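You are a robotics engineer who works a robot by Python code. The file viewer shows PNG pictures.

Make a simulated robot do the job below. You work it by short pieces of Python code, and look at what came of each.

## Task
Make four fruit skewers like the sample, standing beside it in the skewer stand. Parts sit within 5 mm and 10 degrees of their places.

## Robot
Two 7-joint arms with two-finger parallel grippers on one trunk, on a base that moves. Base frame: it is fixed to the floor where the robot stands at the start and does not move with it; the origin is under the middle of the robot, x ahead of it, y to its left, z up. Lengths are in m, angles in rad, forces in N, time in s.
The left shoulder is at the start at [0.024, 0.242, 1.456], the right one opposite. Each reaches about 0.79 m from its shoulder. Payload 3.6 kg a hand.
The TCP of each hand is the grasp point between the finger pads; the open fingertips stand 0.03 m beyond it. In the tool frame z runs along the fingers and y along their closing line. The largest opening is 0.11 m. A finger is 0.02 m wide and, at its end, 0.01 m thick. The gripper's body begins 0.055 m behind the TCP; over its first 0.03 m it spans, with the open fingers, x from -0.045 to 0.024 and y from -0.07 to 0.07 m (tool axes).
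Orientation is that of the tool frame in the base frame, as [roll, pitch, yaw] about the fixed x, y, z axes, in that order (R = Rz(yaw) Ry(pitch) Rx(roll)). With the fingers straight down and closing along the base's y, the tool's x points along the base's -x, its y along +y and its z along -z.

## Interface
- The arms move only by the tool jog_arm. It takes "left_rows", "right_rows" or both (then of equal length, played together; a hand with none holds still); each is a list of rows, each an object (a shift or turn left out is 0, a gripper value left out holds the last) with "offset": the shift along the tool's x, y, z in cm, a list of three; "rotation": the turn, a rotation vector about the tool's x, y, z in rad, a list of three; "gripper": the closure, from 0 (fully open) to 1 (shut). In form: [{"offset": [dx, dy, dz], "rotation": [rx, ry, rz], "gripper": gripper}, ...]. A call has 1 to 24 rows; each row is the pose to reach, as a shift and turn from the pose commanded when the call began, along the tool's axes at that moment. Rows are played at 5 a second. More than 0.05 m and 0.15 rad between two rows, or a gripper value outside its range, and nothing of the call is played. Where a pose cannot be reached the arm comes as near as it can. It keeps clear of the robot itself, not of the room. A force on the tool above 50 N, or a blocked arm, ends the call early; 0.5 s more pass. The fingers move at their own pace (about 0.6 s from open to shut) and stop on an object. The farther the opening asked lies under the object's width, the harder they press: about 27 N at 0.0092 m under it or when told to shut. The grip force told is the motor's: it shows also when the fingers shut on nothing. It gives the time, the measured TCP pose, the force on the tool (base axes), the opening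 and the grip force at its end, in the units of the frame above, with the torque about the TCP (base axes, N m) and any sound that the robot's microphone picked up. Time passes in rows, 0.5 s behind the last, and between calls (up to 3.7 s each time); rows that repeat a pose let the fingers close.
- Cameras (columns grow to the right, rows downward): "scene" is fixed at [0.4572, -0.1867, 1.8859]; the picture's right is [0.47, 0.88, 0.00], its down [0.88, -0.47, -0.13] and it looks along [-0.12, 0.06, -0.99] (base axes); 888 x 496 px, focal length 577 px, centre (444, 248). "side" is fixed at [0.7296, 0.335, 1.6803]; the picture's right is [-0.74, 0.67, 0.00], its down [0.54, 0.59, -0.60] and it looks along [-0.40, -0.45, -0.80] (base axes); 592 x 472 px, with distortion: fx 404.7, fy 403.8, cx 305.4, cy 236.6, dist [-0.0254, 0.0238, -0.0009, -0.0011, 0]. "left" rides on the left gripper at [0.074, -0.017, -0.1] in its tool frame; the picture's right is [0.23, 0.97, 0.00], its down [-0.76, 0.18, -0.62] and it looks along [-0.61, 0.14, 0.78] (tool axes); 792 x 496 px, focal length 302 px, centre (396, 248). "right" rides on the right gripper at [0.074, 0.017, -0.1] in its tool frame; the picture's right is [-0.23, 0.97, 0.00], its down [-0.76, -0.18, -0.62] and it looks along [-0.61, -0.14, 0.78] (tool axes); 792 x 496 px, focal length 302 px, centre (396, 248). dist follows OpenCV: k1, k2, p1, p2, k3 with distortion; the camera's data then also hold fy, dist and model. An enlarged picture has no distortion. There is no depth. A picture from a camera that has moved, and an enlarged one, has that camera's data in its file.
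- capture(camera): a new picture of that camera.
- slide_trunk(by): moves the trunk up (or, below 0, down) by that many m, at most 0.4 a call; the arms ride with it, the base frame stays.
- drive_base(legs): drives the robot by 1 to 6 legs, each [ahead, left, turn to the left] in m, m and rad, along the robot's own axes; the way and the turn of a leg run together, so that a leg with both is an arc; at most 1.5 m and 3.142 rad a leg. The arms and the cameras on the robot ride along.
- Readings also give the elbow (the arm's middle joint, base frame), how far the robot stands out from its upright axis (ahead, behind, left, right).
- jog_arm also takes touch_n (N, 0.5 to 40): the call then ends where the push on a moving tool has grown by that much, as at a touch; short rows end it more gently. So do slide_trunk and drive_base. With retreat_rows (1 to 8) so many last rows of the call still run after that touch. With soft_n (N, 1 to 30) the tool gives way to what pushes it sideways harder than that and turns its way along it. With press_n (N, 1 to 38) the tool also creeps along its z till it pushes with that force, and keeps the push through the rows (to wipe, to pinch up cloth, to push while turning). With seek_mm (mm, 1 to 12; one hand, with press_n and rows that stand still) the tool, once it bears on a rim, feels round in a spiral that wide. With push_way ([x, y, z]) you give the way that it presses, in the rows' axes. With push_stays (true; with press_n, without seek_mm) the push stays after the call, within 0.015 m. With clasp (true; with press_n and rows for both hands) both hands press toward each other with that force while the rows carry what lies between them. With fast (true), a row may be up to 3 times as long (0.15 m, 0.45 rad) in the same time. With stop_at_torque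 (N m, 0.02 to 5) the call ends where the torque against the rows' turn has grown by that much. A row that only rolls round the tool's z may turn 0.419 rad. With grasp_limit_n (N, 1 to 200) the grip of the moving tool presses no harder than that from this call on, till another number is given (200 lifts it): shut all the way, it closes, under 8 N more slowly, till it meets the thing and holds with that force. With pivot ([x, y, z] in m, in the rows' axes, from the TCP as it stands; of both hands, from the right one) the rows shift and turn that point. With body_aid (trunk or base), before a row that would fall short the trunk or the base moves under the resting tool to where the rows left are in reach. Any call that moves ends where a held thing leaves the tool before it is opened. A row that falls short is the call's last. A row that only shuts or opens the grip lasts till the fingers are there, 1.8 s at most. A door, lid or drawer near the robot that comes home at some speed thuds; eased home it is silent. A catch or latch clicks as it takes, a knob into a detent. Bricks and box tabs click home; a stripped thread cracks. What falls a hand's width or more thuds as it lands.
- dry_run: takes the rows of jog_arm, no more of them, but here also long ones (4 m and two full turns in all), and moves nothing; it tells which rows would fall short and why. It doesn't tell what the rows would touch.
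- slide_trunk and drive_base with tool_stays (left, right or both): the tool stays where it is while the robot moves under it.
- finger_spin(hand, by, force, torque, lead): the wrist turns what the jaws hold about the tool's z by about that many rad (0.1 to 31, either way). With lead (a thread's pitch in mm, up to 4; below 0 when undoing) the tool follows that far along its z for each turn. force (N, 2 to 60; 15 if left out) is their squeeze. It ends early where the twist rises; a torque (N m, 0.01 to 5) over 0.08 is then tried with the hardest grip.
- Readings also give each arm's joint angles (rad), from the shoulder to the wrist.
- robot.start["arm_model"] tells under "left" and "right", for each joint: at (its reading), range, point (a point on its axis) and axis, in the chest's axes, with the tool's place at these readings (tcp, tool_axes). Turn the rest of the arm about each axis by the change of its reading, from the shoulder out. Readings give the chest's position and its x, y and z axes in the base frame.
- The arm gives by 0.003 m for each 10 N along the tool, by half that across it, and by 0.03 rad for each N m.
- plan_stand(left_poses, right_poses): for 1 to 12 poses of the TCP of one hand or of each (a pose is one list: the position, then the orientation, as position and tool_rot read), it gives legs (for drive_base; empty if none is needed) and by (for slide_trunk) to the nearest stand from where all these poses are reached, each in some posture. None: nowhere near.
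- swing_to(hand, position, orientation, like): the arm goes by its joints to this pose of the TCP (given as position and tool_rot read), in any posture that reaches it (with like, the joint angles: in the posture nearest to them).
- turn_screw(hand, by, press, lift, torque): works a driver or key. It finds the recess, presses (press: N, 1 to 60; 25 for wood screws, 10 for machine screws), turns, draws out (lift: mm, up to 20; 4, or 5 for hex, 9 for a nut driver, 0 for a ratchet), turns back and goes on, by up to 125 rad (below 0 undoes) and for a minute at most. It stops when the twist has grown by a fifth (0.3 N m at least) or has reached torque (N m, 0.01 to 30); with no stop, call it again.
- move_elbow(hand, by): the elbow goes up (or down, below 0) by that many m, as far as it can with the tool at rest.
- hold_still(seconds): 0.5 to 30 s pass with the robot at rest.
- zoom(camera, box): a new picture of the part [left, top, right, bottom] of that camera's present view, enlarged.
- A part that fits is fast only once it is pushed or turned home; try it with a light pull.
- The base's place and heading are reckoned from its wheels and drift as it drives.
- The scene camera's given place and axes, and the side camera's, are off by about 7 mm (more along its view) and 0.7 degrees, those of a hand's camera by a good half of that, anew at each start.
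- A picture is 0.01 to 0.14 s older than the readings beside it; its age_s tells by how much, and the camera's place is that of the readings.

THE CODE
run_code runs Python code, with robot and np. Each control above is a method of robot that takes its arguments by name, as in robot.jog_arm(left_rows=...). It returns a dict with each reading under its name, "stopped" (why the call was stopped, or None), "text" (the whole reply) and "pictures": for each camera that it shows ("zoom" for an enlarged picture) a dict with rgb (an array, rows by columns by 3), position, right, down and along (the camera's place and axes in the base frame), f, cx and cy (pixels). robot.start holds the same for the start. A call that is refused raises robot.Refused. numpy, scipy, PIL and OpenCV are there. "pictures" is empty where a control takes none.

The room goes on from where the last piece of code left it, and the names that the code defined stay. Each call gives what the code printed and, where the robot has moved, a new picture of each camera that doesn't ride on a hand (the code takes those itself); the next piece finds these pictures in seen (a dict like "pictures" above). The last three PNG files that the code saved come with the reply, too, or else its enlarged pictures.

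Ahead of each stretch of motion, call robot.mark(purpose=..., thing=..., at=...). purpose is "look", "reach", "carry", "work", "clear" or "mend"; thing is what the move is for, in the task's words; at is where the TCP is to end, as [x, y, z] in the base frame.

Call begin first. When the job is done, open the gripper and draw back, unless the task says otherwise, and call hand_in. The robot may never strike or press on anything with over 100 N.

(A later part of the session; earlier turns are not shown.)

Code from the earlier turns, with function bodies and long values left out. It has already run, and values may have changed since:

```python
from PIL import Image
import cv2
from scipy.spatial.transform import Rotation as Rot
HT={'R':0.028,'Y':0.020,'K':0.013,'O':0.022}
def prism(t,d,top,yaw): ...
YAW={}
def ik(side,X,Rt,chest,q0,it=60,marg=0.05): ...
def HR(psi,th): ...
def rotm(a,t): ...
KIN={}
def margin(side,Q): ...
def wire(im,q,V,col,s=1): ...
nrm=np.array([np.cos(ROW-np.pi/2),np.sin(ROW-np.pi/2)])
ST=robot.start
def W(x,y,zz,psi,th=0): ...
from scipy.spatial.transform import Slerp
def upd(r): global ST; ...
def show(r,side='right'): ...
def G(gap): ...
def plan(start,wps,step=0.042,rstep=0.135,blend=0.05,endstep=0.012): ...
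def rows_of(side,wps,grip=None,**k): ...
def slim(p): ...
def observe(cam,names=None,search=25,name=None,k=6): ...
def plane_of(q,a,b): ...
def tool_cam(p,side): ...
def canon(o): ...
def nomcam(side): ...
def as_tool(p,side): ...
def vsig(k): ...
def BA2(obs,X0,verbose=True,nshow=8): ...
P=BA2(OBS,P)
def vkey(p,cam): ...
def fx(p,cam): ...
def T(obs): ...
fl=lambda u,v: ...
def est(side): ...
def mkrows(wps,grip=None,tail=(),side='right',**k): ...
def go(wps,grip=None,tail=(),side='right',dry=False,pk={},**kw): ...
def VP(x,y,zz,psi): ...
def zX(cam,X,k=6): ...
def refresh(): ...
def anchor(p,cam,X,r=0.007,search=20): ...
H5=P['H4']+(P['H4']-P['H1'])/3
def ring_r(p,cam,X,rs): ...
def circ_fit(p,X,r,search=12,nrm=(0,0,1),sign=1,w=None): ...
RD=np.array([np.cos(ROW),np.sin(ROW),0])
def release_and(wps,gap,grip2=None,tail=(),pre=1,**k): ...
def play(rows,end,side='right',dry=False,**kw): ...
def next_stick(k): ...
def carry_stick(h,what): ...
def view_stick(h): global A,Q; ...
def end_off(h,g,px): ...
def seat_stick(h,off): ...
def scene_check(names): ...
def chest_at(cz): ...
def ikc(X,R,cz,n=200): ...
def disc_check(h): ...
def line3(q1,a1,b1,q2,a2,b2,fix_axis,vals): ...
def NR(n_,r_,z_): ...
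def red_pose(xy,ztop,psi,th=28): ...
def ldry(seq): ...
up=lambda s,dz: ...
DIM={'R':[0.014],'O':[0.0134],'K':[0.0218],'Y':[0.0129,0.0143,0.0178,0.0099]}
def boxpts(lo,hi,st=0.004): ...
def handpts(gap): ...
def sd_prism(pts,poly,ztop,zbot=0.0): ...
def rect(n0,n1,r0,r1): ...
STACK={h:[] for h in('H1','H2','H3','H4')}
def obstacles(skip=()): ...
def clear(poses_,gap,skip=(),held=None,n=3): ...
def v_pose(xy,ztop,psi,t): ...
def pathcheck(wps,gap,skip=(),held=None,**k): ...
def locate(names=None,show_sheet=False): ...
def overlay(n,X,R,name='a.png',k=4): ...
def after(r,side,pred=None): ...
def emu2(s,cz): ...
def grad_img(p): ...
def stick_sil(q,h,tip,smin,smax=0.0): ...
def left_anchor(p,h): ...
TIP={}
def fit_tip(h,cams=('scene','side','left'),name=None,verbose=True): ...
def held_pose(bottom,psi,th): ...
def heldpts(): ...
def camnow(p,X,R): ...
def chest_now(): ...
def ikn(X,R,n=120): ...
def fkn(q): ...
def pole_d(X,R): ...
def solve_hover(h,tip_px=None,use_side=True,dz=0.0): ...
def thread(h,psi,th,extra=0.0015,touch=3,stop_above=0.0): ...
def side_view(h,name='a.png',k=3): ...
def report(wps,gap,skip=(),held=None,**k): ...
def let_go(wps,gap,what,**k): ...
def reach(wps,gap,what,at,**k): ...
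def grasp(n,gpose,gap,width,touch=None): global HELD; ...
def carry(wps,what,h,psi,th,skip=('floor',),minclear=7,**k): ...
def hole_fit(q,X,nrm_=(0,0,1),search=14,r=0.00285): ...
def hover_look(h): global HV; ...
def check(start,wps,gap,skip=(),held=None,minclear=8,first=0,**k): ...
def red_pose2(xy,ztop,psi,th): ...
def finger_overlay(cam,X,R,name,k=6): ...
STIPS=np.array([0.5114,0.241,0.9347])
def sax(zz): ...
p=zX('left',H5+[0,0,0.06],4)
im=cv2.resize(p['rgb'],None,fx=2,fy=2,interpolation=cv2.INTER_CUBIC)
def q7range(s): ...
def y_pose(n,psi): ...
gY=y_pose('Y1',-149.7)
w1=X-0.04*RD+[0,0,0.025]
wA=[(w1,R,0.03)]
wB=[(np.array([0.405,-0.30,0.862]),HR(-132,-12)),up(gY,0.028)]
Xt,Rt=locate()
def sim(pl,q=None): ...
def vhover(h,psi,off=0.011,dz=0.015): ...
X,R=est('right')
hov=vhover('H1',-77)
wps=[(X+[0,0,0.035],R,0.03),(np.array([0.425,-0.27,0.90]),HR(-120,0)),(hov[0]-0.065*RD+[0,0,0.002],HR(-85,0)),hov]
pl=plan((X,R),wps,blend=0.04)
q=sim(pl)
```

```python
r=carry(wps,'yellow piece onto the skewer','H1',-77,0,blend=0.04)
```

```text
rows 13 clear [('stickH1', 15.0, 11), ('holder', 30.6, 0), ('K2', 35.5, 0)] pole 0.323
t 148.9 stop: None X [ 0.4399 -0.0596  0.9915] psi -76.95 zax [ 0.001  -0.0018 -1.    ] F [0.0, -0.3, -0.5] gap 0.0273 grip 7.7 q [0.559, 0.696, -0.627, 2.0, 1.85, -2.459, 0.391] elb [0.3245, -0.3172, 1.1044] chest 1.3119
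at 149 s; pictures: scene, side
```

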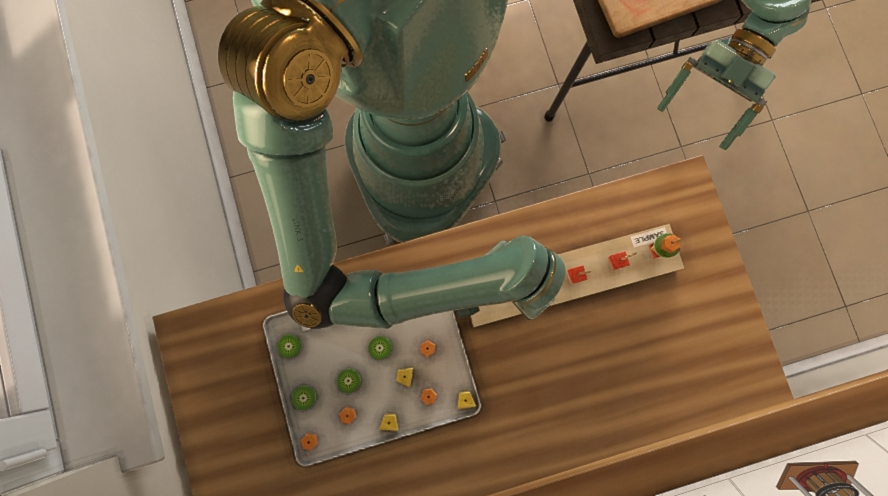

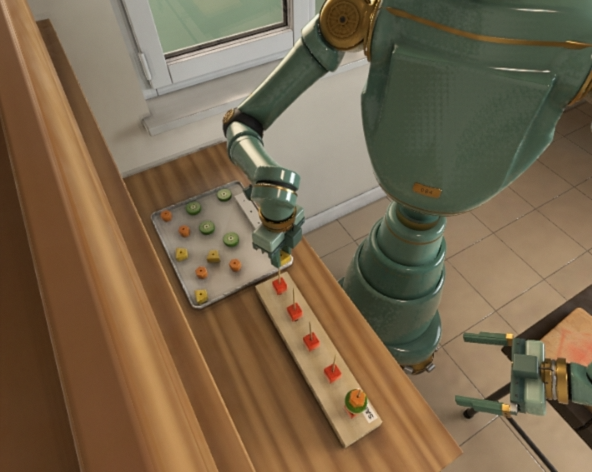

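```python
hover_look('H1')
```

```text
hole in hand moved mm [ 0.44 -0.04 -0.  ] score 0.98
side hole off px [-7.4 -0.6] 0.46 -> mm at that height [ 1.8 -2.   0. ]
at 149 s; pictures: s.png
```

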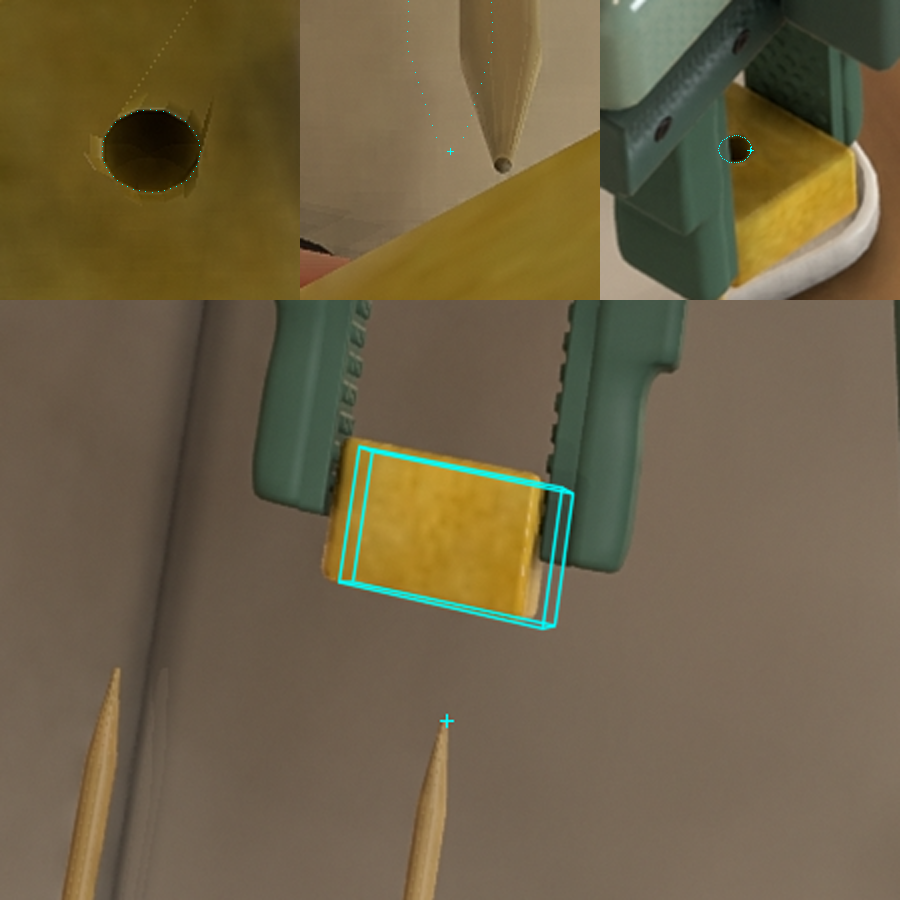

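```python
solve_hover('H1',(503,165),dz=0.0006)
r=thread('H1',-77,0,extra=0,stop_above=0.0015);side_view('H1',k=4)
```

```text
right says [ 2.4 -0.6  0. ]
hand correction mm [ 2.29 -1.19  0.93]
t 154.2 stop: None X [ 0.4421 -0.0742  0.8823] psi -77.01 zax [ 0.0025  0.0006 -1.    ] F [-0.9, 0.2, 0.5] gap 0.0273 grip 7.5 q [0.314, 0.569, -0.518, 1.792, 1.351, -2.117, -0.073] elb [0.2715, -0.3074, 1.0531] chest 1.3112
bottom above seat by reading mm 1.5 rows 18
at 154 s; pictures: scene, side, a.png
```

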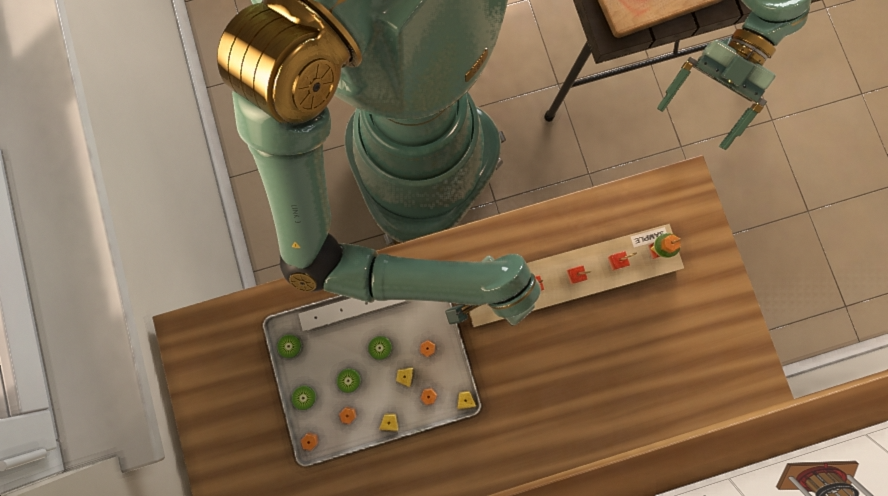

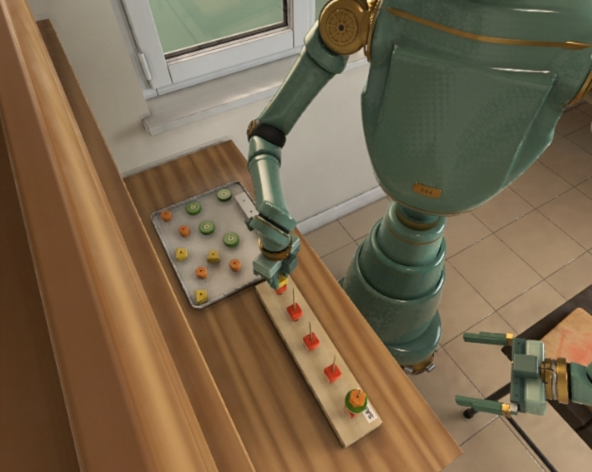

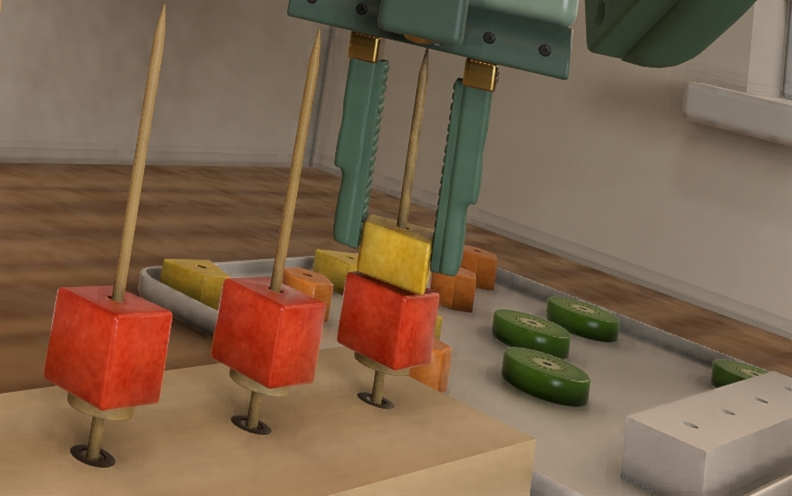

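```python
def vpath(pts,psi0,psi1,X0,fr=None):
    """upright hand through pts, the turn spread by the given fractions"""
    L=np.cumsum([np.linalg.norm(np.array(b)-np.array(a)) for a,b in zip([X0]+pts[:-1],pts)]);fr=fr or list(L/L[-1])
    return [(np.array(p,float),HR(psi0+f*(psi1-psi0),0)) for p,f in zip(pts,fr)]
def out_of(h,psi,sign=1,lift=0.04,out=0.034,first=0.018):
    X,R=est('right');return [(X+[0,0,first]+sign*0.004*R[:,0],R,0.02),(X+sign*out*R[:,0]+[0,0,lift],R,0.03)]
STACK['H1'].append('Y');HELD=None
X,R=est('right');gY=y_pose('Y2',-217.4);wA=out_of('H1',-77,lift=0.026);w1=wA[-1][0]
wB=vpath([0.5*(w1+gY[0])+[0,0,0.035],gY[0]+[0,0,0.028]],-77,-217.4,w1)
check((X,R),wA,0.04,['fruitH1'],minclear=1,endstep=0.016,blend=0.008);check(wA[-1],wB,0.04,blend=0.05,rstep=0.145);sim(plan((X,R),wA+wB))
let_go(wA,0.040,'yellow piece on the skewer',endstep=0.016,blend=0.008)
reach(wB,0.038,'next yellow piece',gY[0],blend=0.05,rstep=0.145)
refresh();Xt,Rt=locate();overlay('Y2',Xt,Rt,'b.png');side_view('H2',k=3)
```

```text
rows 3 clear [('stickH1', 12.7, 0), ('stickH2', 30.6, 0), ('fruitH2', 47.3, 0)] pole 0.475
rows 17 clear [('fruitH1', 19.1, 0), ('Y2', 20.0, 16), ('O2', 20.7, 16)] pole 0.422
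sim end q [ 0.03  0.66  0.05  1.49  1.23 -1.82  1.57] min margin 0.65 at 2 [ 0.28  0.68 -0.43  1.86  1.46 -2.15  0.02] max err 0.0002
t 155.5 stop: None X [ 0.4506 -0.1071  0.9075] psi -77.01 zax [-0.0005  0.005  -1.    ] F [-0.3, -0.6, 0.0] gap 0.0404 grip 0.1 q [0.286, 0.66, -0.443, 1.868, 1.461, -2.168, -0.068] elb [0.2729, -0.3345, 1.0688] chest 1.3116
t 159.2 stop: None X [ 0.4924 -0.2908  0.8299] psi 142.04 zax [-0.0031  0.0057 -1.    ] F [0.0, -0.5, -0.5] gap 0.0379 grip 0.1 q [0.019, 0.632, 0.084, 1.492, 1.22, -1.84, 1.566] elb [0.2156, -0.3695, 1.0586] chest 1.3115
["right joints allow a turn about the tool's z of: [3.491, -4.712]"]
seen {'K1': 0.14, 'K2': 0.1, 'K3': 0.05, 'K4': 0.05, 'O1': 0.11, 'O2': 0.02, 'Y2': 0.07, 'Y3': 0.06, 'Y4': 0.03} true-est mm [-1.1  2.  -0.9] mrad [ 2.6  4.3 -4.7]
at 159 s; pictures: scene, side, b.png, a.png
```

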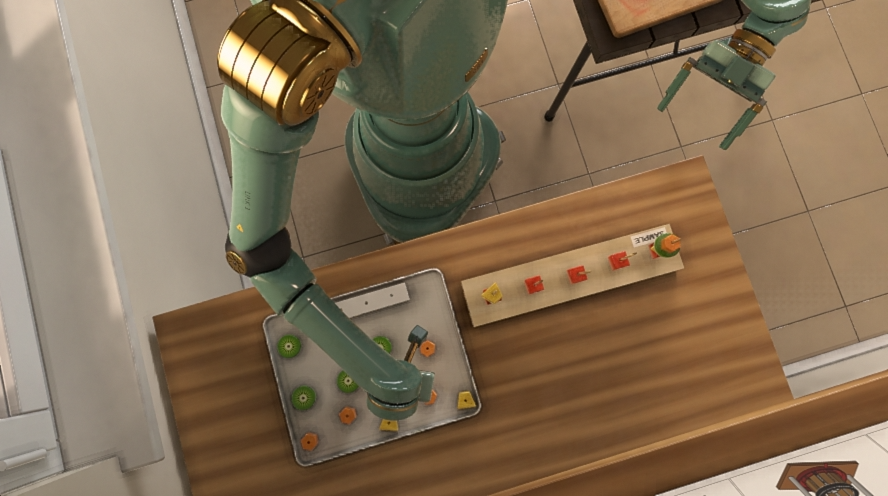

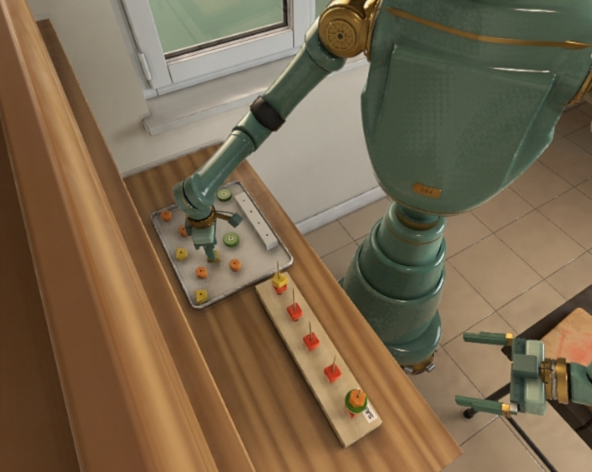

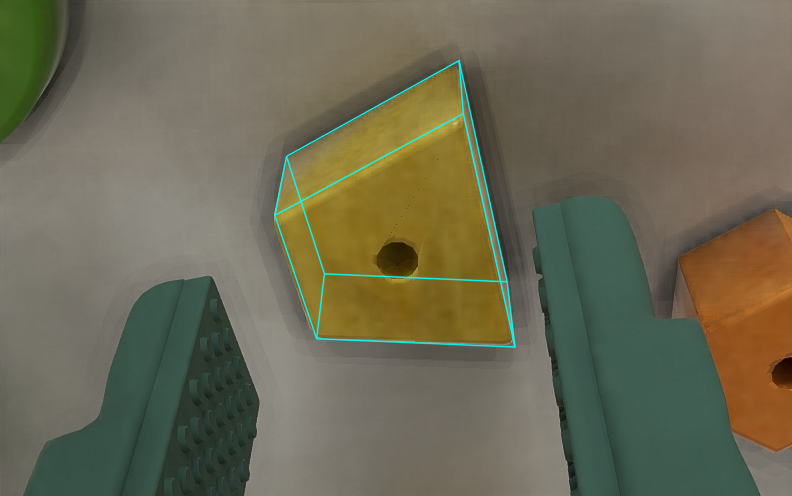

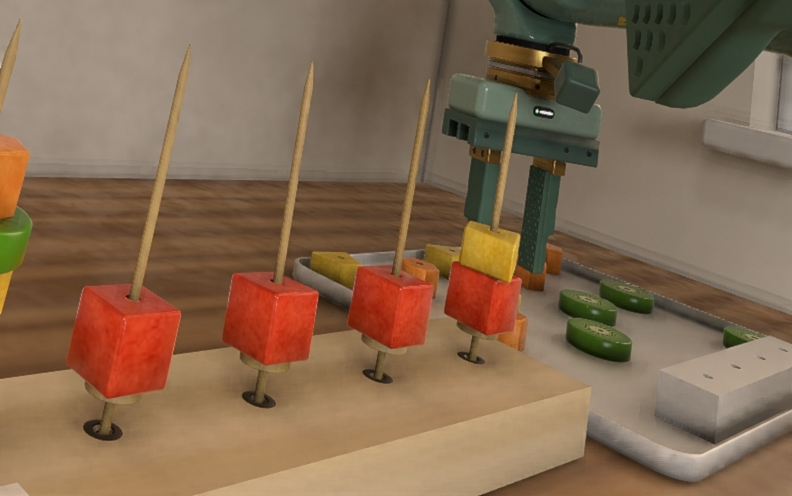

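```python
def vcarry(h,psi0,psi1,what,off=0.011,dz=0.015,rstep=0.145,fast=False,lift=0.035):
    X,R=est('right');hov=vhover(h,psi1,off,dz);n0=X[:2]@nrm;r0=X@RD;nh=hov[0][:2]@nrm;rh=hov[0]@RD
    rm=min(-0.03,rh-0.075);nm=np.interp(rm,[r0,rh],[n0,nh]);nm=min(nm,0.555)
    pts=[X+[0,0,lift],NR(nm,rm,hov[0][2]-(0.012 if nm>0.5 else 0.0))]
    if rh-rm>0.12:pts.append(NR(np.interp(rh-0.06,[rm,rh],[nm,nh]),rh-0.06,hov[0][2]+0.002))
    pts.append(hov[0]);L=np.cumsum([0]+[np.linalg.norm(b-a) for a,b in zip(pts[:-1],pts[1:])]);wps=vpath(pts,psi0,psi1,X,list(L/L[-1]));wps[0]=(wps[0][0],R,0.03)
    k=dict(blend=0.045,rstep=rstep);pl=plan((X,R),wps,**k);q=sim(pl);st=held_pose(np.r_[P[h][:2],0.8118+sum(HT[t] for t in STACK[h])],psi1,0);sim([st],q)
    check((X,R),wps,ST['right_finger_gap'],['floor','rimF','rimL','rimR'],heldpts(),first=1,**k)
    rows,end=mkrows(wps,**k);robot.mark(purpose='carry',thing=what,at=list(map(float,st[0])))
    return play(rows,end,**(dict(fast=True) if fast else {}))
fit_tip('H2')
grasp('Y2',gY,0.036,0.0272)
r=vcarry('H2',-217.4,-77,'yellow piece onto the skewer')
```

```text
H2 tip-socket mm [-0.9 -3.9] [1.31 1.13 0.54]
clear [('floor', 11.0, 0), ('O2', 13.8, 0), ('K1', 23.4, 0)]
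t 161.7 stop: None X [ 0.4946 -0.2928  0.803 ] psi 143.01 zax [ 0.0051 -0.0031 -1.    ] F [-0.3, -0.3, -1.0] gap 0.0273 grip 8.1 q [0.044, 0.607, 0.052, 1.396, 1.138, -1.73, 1.471] elb [0.2205, -0.3562, 1.0584] chest 1.3115
["right joints allow a turn about the tool's z of: [3.316, -4.538]"]
sim end q [ 0.63  0.39 -0.58  1.78  1.85 -2.73  0.5 ] min margin 0.14 at 18 [ 0.63  0.39 -0.58  1.78  1.85 -2.73  0.5 ] max err 0.0
sim end q [ 0.42  0.25 -0.44  1.56  1.18 -2.24 -0.12] min margin 0.62 at 0 [ 0.42  0.25 -0.44  1.56  1.18 -2.24 -0.12] max err 0.0
rows 19 clear [('stickH2', 15.0, 17), ('stickH1', 16.3, 12), ('O2', 26.6, 0)] pole 0.411
t 166.0 stop: None X [0.4558 0.0091 0.9896] psi -76.55 zax [ 0.0049 -0.005  -1.    ] F [-0.3, -0.2, -0.7] gap 0.0271 grip 8.5 q [0.733, 0.52, -0.771, 1.798, 1.792, -2.445, 0.408] elb [0.3539, -0.2535, 1.106] chest 1.3118
at 166 s; pictures: scene, side, 724_zoom.png, 725_zoom.png, 726_zoom.png
```

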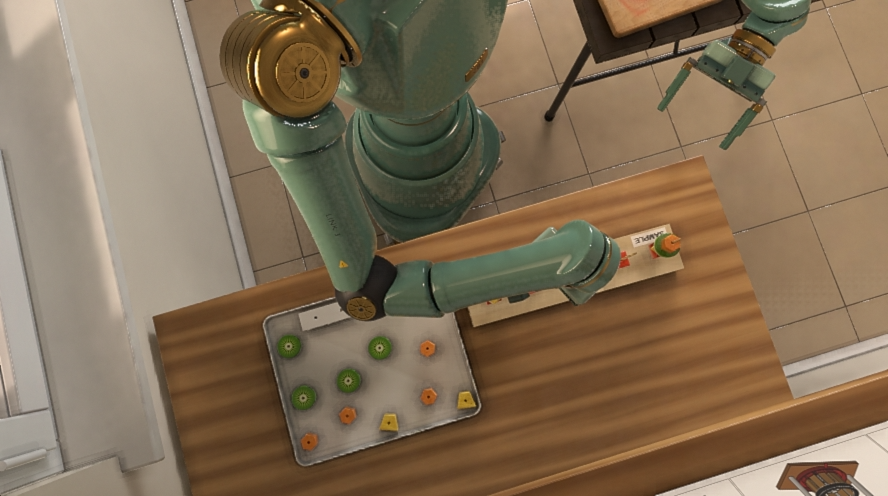

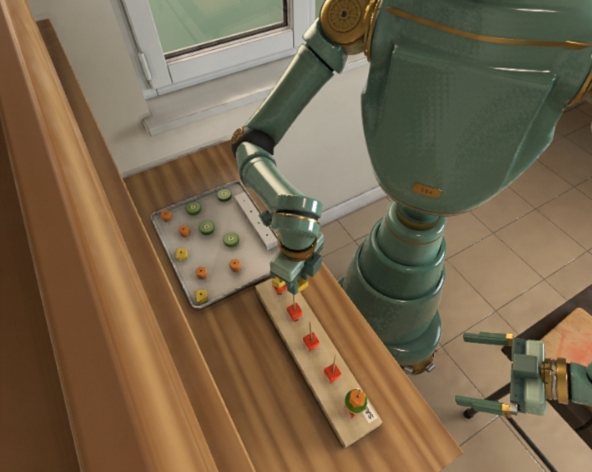

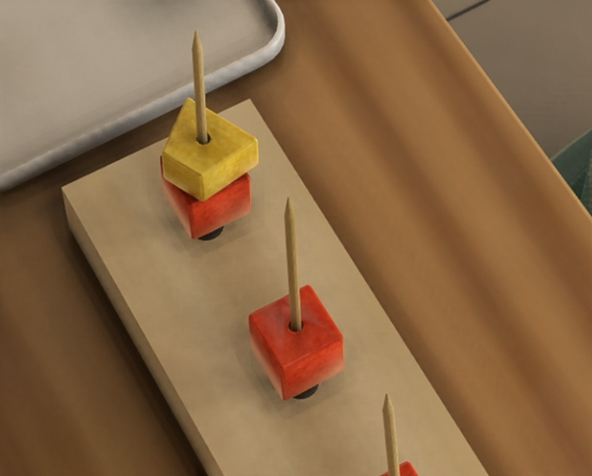

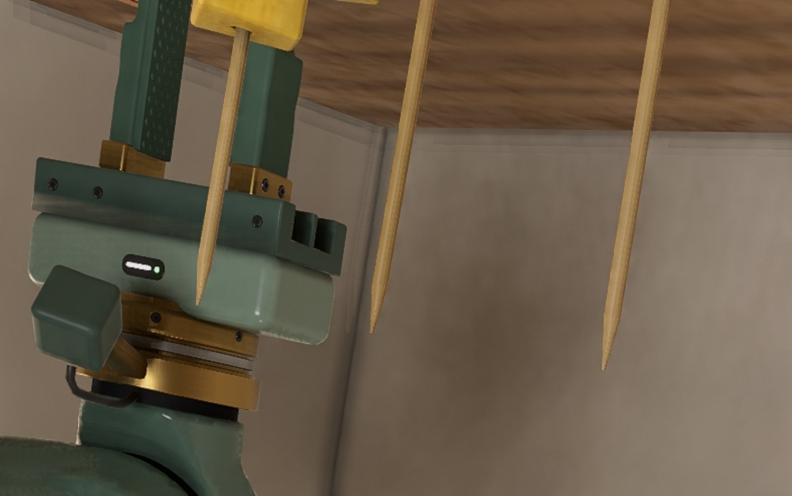

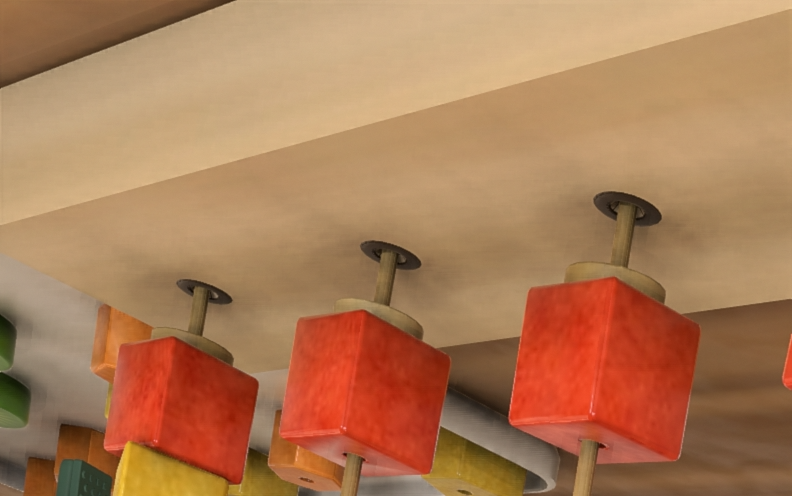

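```python
hover_look('H2')
```

```text
hole in hand moved mm [ 0.41  0.07 -0.  ] score 0.93
side hole off px [10.5 -3.3] 0.26 -> mm at that height [-3.5  1.5  0. ]
at 166 s; pictures: s.png
```

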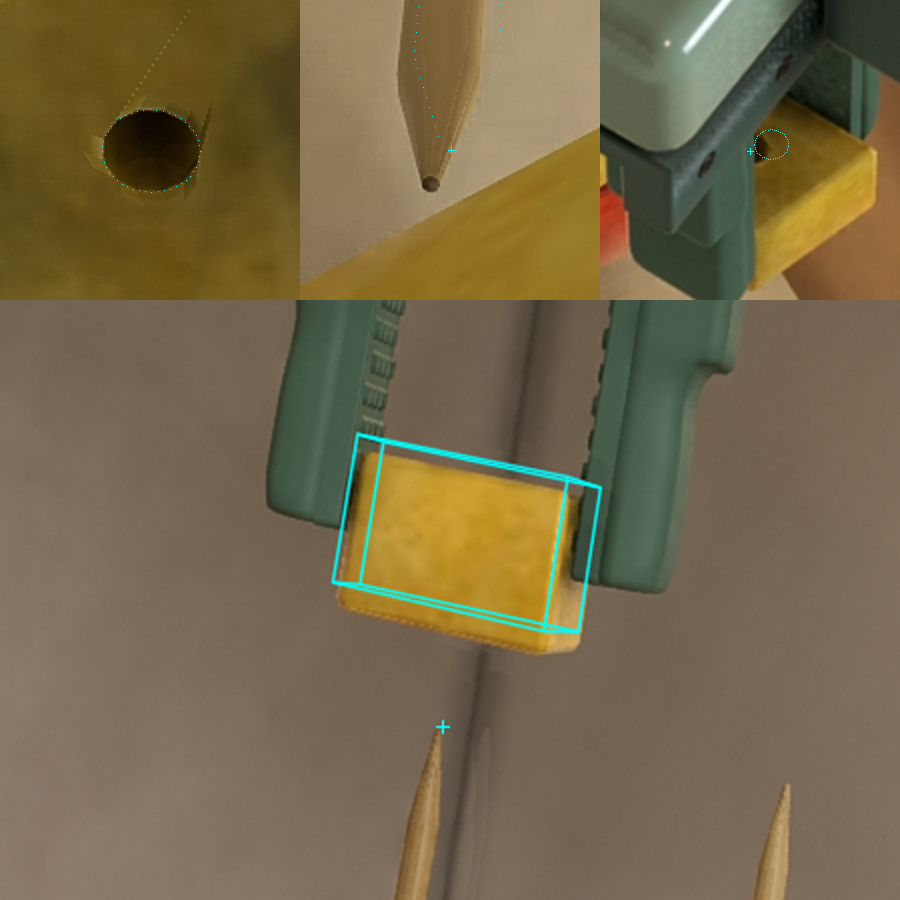

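```python
solve_hover('H2',(431,183),use_side=False,dz=-0.0019)
r=thread('H2',-77,0,extra=0,stop_above=0.0015);side_view('H2',k=4)
```

```text
right says [-0.9 -1.6  0. ]
hand correction mm [-0.82 -0.68 -1.91]
t 171.9 stop: None X [0.4617 0.0049 0.8833] psi -76.89 zax [ 0.0052 -0.0019 -1.    ] F [0.2, 0.0, -0.6] gap 0.0271 grip 8.0 q [0.543, 0.428, -0.705, 1.576, 1.33, -2.086, -0.016] elb [0.306, -0.2451, 1.0624] chest 1.3112
bottom above seat by reading mm 2.5 rows 18
at 172 s; pictures: scene, side, a.png
```

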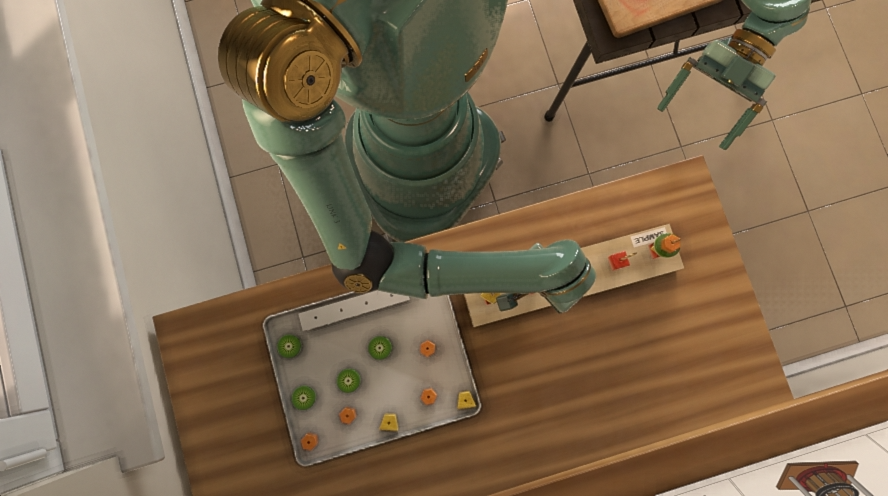

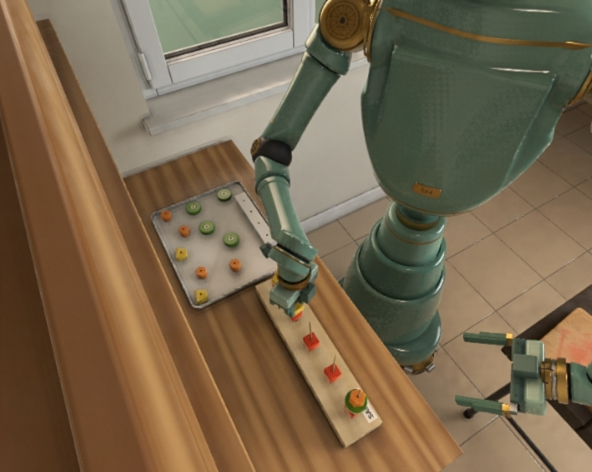

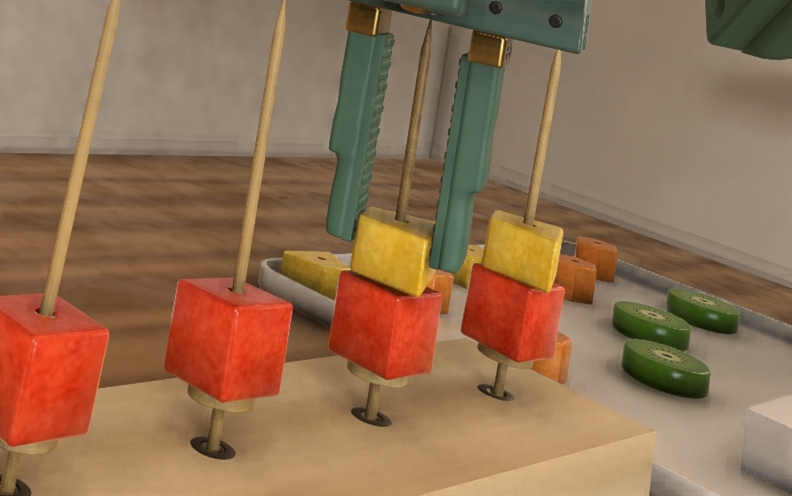

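```python
def vreach(h,n,gpose,psi0,psi1,gap0,gap1,what0,what1,sign=1,fast=False,rstep=0.145,pre=0.028,lift=0.04,first=0.018,out=0.034,via=None):
    global Xt,Rt
    X,R=est('right');wA=out_of(h,psi0,sign,lift,out,first);w1=wA[-1][0];end=gpose[0]+[0,0,pre]
    n1,r1=w1[:2]@nrm,w1@RD;ne,re=end[:2]@nrm,end@RD
    if via is not None:pts=via(w1,end)+[end]
    elif h=='H1':pts=[0.5*(w1+end)+[0,0,0.012],end]
    else:pts=[NR(0.515,r1-0.04,w1[2]),NR(np.interp(-0.03,[re,r1],[max(ne,0.515),0.515]),-0.03,min(w1[2],0.875)),end]
    L=np.cumsum([np.linalg.norm(b-a) for a,b in zip([w1]+pts[:-1],pts)]);wB=vpath(pts,psi0,psi1,w1,list(L/L[-1]))
    check((X,R),wA,gap0,['fruit'+h],minclear=5,endstep=0.016,blend=0.008);check(wA[-1],wB,max(gap0,gap1),blend=0.045,rstep=rstep);q=sim(plan((X,R),wA+wB,rstep=rstep));sim([gpose],q)
    let_go(wA,gap0,what0,endstep=0.016,blend=0.008)
    robot.mark(purpose='reach',thing=what1,at=list(map(float,gpose[0])));go(wB,grip=G(gap1),pk=dict(blend=0.045,rstep=rstep),**(dict(fast=True) if fast else {}))
STACK['H2'].append('Y');HELD=None
gY=y_pose('Y4',-289.4)
vreach('H2','Y4',gY,-77,-289.4,0.040,0.036,'yellow piece on the skewer','next yellow piece',fast=True,rstep=0.19)
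```

```text
rows 3 clear [('stickH2', 12.6, 0), ('stickH1', 21.7, 2), ('fruitH1', 27.8, 1)] pole 0.542
rows 20 clear [('stickH1', 16.1, 1), ('Y4', 20.0, 19), ('stickH2', 25.6, 0)] pole 0.514
sim end q [ 0.5   0.52 -0.16  1.04  1.09 -1.77  2.76] min margin 0.24 at 21 [ 0.5   0.52 -0.16  1.04  1.09 -1.77  2.76] max err 0.0001
sim end q [ 0.53  0.49 -0.19  0.9   1.02 -1.64  2.67] min margin 0.33 at 0 [ 0.53  0.49 -0.19  0.9   1.02 -1.64  2.67] max err 0.0
t 173.7 stop: None X [ 0.4685 -0.0286  0.9232] psi -76.83 zax [ 0.0028 -0.0004 -1.    ] F [-0.1, 0.7, 0.2] gap 0.0401 grip 0.0 q [0.545, 0.532, -0.649, 1.714, 1.503, -2.227, 0.073] elb [0.3196, -0.2732, 1.0766] chest 1.3121
20 rows: right hand would fall short: row 17, 18, 19, 20 (row 17: joint 7 at its end (1 is at the shoulder); short by 0.002 m and 0.768 rad; another posture of the arm reaches the last pose; with body_aid the robot looks for a place from which the rows are in reach)
Traceback (most recent call last):
  File "code103", line 14, in <module>
    vreach('H2','Y4',gY,-77,-289.4,0.040,0.036,'yellow piece on the skewer','next yellow piece',fast=True,rstep=0.19)
    ~~~~~~^^^^^^^^^^^^^^^^^^^^^^^^^^^^^^^^^^^^^^^^^^^^^^^^^^^^^^^^^^^^^^^^^^^^^^^^^^^^^^^^^^^^^^^^^^^^^^^^^^^^^^^^^^^
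  File "code103", line 11, in vreach
    robot.mark(purpose='reach',thing=what1,at=list(map(float,gpose[0])));go(wB,grip=G(gap1),pk=dict(blend=0.045,rstep=rstep),**(dict(fast=True) if fast else {}))
                                                                         ~~^^^^^^^^^^^^^^^^^^^^^^^^^^^^^^^^^^^^^^^^^^^^^^^^^^^^^^^^^^^^^^^^^^^^^^^^^^^^^^^^^^^^^^
  File "code37", line 20, in go
    raise RuntimeError('not run')
RuntimeError: not run
at 174 s; pictures: scene, side
```

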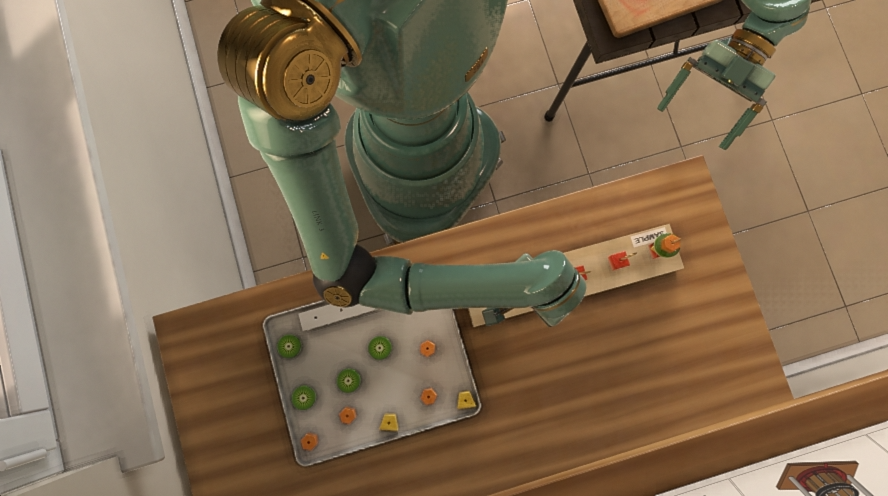

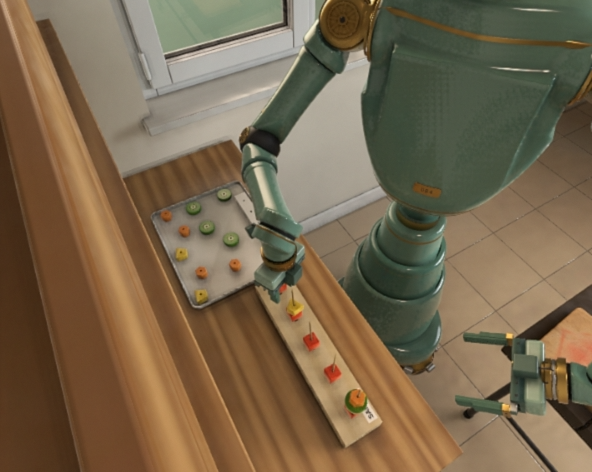

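```python
def unwrap(rows):
    prev=np.zeros(3)
    for r_ in rows:
        v=np.array(r_['rotation']);a=np.linalg.norm(v)
        if a>1e-6:
            alt=v-2*np.pi*v/a
            if np.linalg.norm(alt-prev)<np.linalg.norm(v-prev):v=alt
        r_['rotation']=[float(x) for x in v];prev=v
    return rows
_mk=mkrows
def mkrows(*a,**k):
    rows,end=_mk(*a,**k);return unwrap(rows),end
X,R=est('right');end=gY[0]+[0,0,0.028];pts=[NR(0.515,X@RD-0.04,X[2]),NR(0.56,-0.03,0.875),end];wB=vpath(pts,-77,-289.4,X)
check((X,R),wB,0.04,blend=0.045,rstep=0.19)
robot.mark(purpose='reach',thing='next yellow piece',at=list(map(float,gY[0])));go(wB,grip=G(0.036),pk=dict(blend=0.045,rstep=0.19),fast=True)
```

```text
rows 20 clear [('stickH1', 16.1, 1), ('Y4', 20.0, 19), ('stickH2', 25.6, 0)] pole 0.505
t 178.2 stop: None X [ 0.5896 -0.2107  0.8317] psi 70.47 zax [ 0.0018 -0.0028 -1.    ] F [0.2, 0.0, -0.6] gap 0.0361 grip 0.1 q [0.496, 0.506, -0.136, 1.042, 1.068, -1.782, 2.758] elb [0.3077, -0.2795, 1.073] chest 1.3113
["right joints allow a turn about the tool's z of: [1.222, -5.76]"]
at 178 s; pictures: scene, side
```

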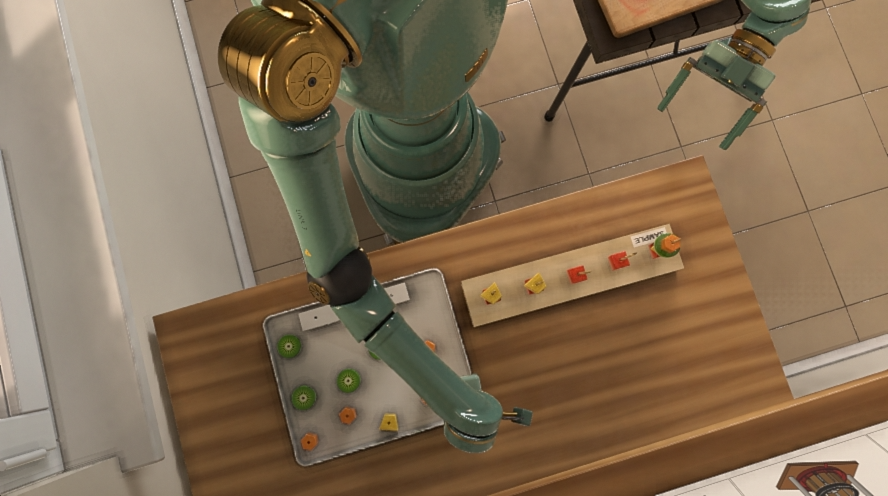

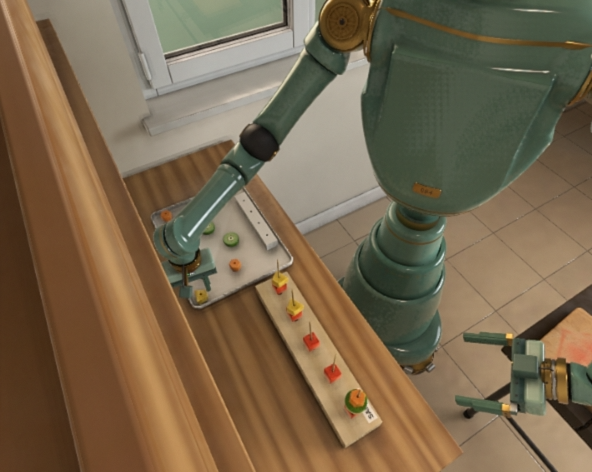

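```python
refresh();Xt,Rt=locate();overlay('Y4',Xt,Rt,'b.png');side_view('H2',k=3);print(clear([gY],0.033,['Y4']))
```

```text
seen {'O1': 0.01, 'O2': 0.0, 'Y4': 0.01} true-est mm [1.4 1.4 0.3] mrad [ 1.6 -2.9 -0.6]
[('rimF', 0.7, 0), ('rimL', 5.6, 0), ('floor', 11.0, 0)]
at 178 s; pictures: b.png, a.png
```

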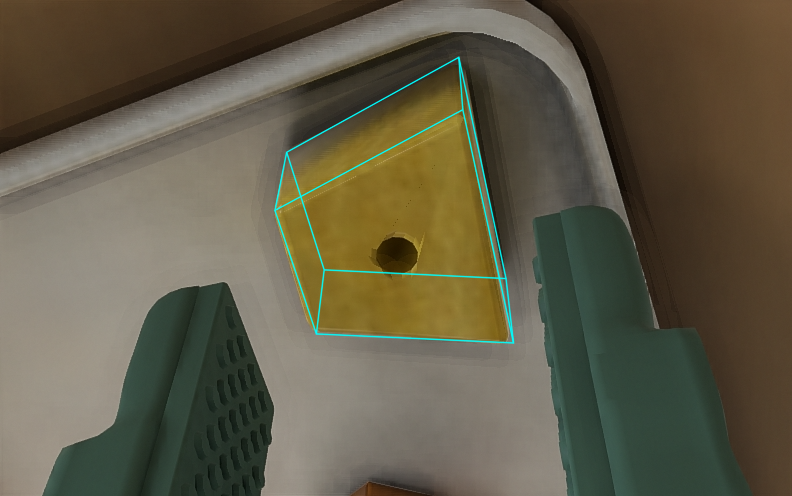

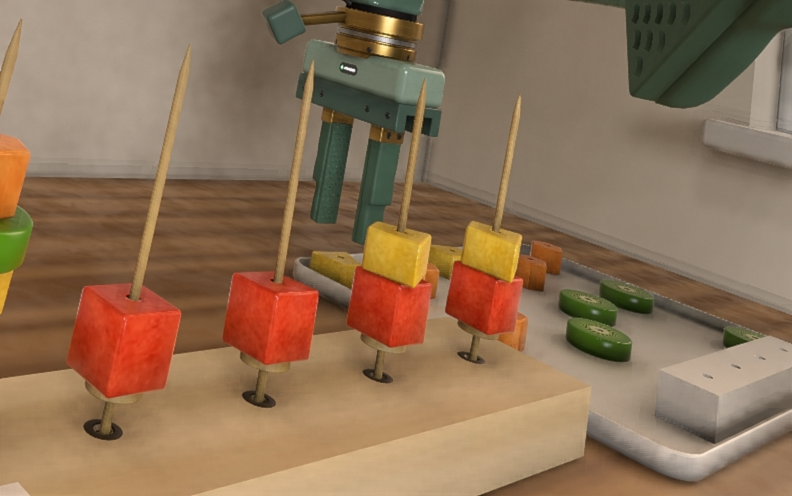

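```python
fit_tip('H4')
grasp('Y4',gY,0.033,0.0272)
r=vcarry('H4',-289.4,-77,'yellow piece onto the skewer',rstep=0.19,fast=True)
```

```text
H4 tip-socket mm [-2.5 -0.7] [0.94 0.85 0.64]
clear [('rimF', 0.7, 0), ('rimL', 5.6, 0), ('floor', 11.0, 0)]
t 180.6 stop: None X [ 0.5872 -0.2127  0.8027] psi 70.47 zax [-0.0008 -0.004  -1.    ] F [0.2, 0.3, 0.8] gap 0.0274 grip 8.0 q [0.518, 0.483, -0.162, 0.916, 1.007, -1.651, 2.67] elb [0.316, -0.27, 1.0743] chest 1.3113
["right joints allow a turn about the tool's z of: [0.349, -5.76]"]
sim end q [ 0.96 -0.05 -0.65  1.05  1.32 -2.3   0.08] min margin 0.22 at 14 [ 0.69  0.31 -0.46  1.55  1.65 -2.64  1.46] max err 0.0
sim end q [ 0.92 -0.07 -0.76  0.73  1.07 -1.78 -0.27] min margin 0.33 at 0 [ 0.92 -0.07 -0.76  0.73  1.07 -1.78 -0.27] max err 0.0
rows 22 clear [('stickH3', 15.6, 16), ('stickH4', 15.6, 20), ('stickH2', 27.2, 13)] pole 0.467
t 185.6 stop: None X [0.4906 0.172  0.9899] psi -76.72 zax [ 0.0028 -0.0004 -1.    ] F [-1.4, 0.3, 0.1] gap 0.0271 grip 8.0 q [0.984, -0.002, -0.763, 1.075, 1.405, -2.25, 0.117] elb [0.345, -0.0773, 1.1398] chest 1.3117
at 186 s; pictures: scene, side, 771_zoom.png, 772_zoom.png, 773_zoom.png
```

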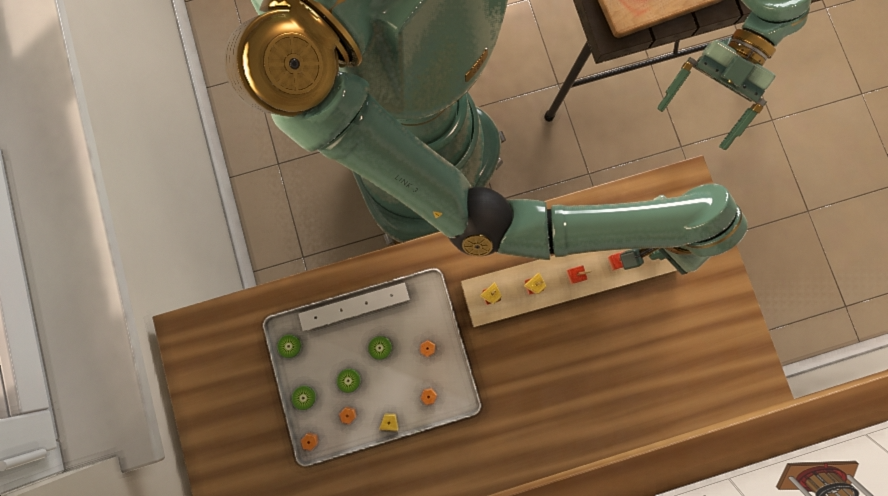

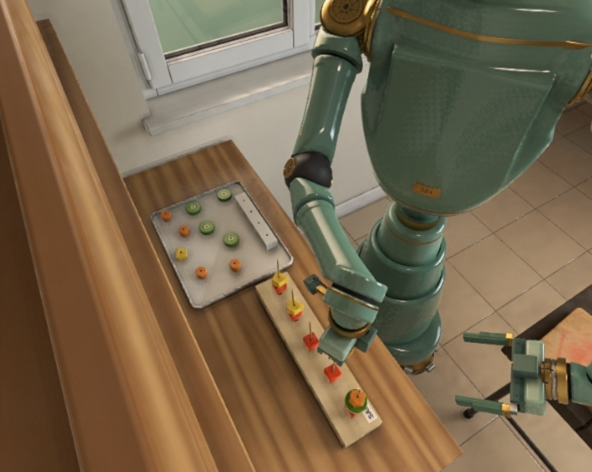

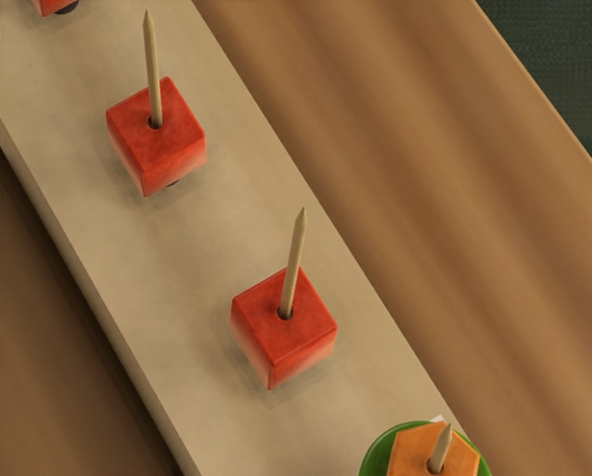

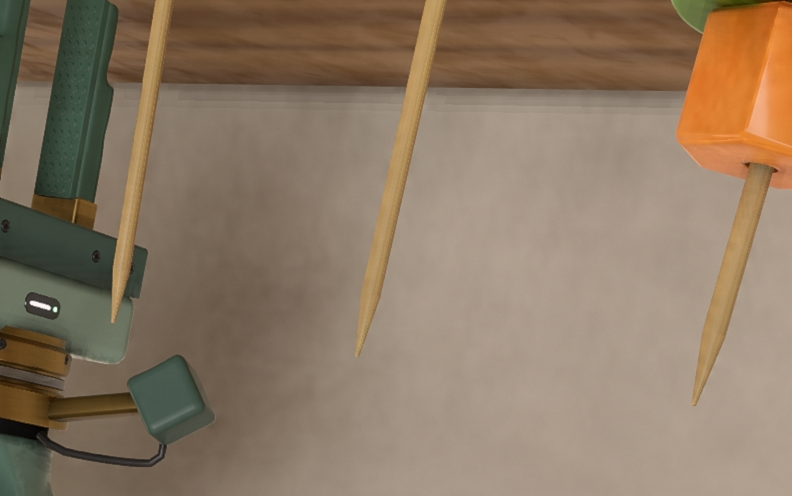

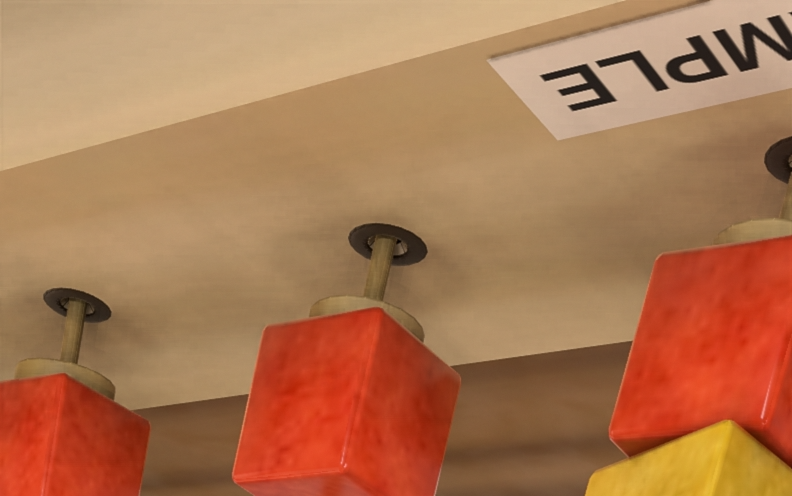

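```python
hover_look('H4')
```

```text
hole in hand moved mm [-0.47  0.01 -0.  ] score 0.87
side hole off px [ 6.3 -9.6] 0.11 -> mm at that height [-3.6 -0.8  0. ]
at 186 s; pictures: s.png
```

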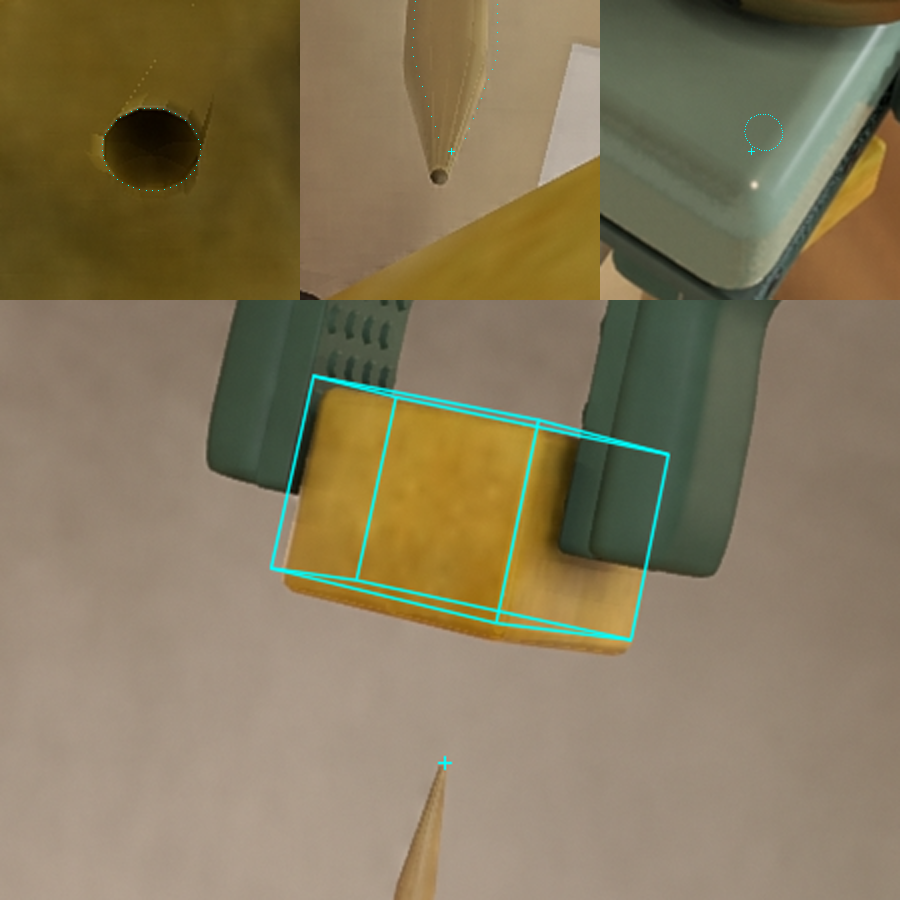

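```python
solve_hover('H4',(439,176),use_side=False,dz=-0.0011)
r=thread('H4',-77,0,extra=0,stop_above=0.0015);side_view('H4',k=4)
```

```text
right says [-0.6 -1.2  0. ]
hand correction mm [-0.51 -0.67 -1.11]
t 190.9 stop: None X [0.4978 0.1634 0.885 ] psi -76.95 zax [ 0.0049 -0.0009 -1.    ] F [0.7, -0.2, 0.3] gap 0.0271 grip 8.3 q [0.93, -0.035, -0.841, 0.775, 1.143, -1.782, -0.229] elb [0.3321, -0.0712, 1.1275] chest 1.3117
bottom above seat by reading mm 4.2 rows 18
at 191 s; pictures: scene, side, a.png
```

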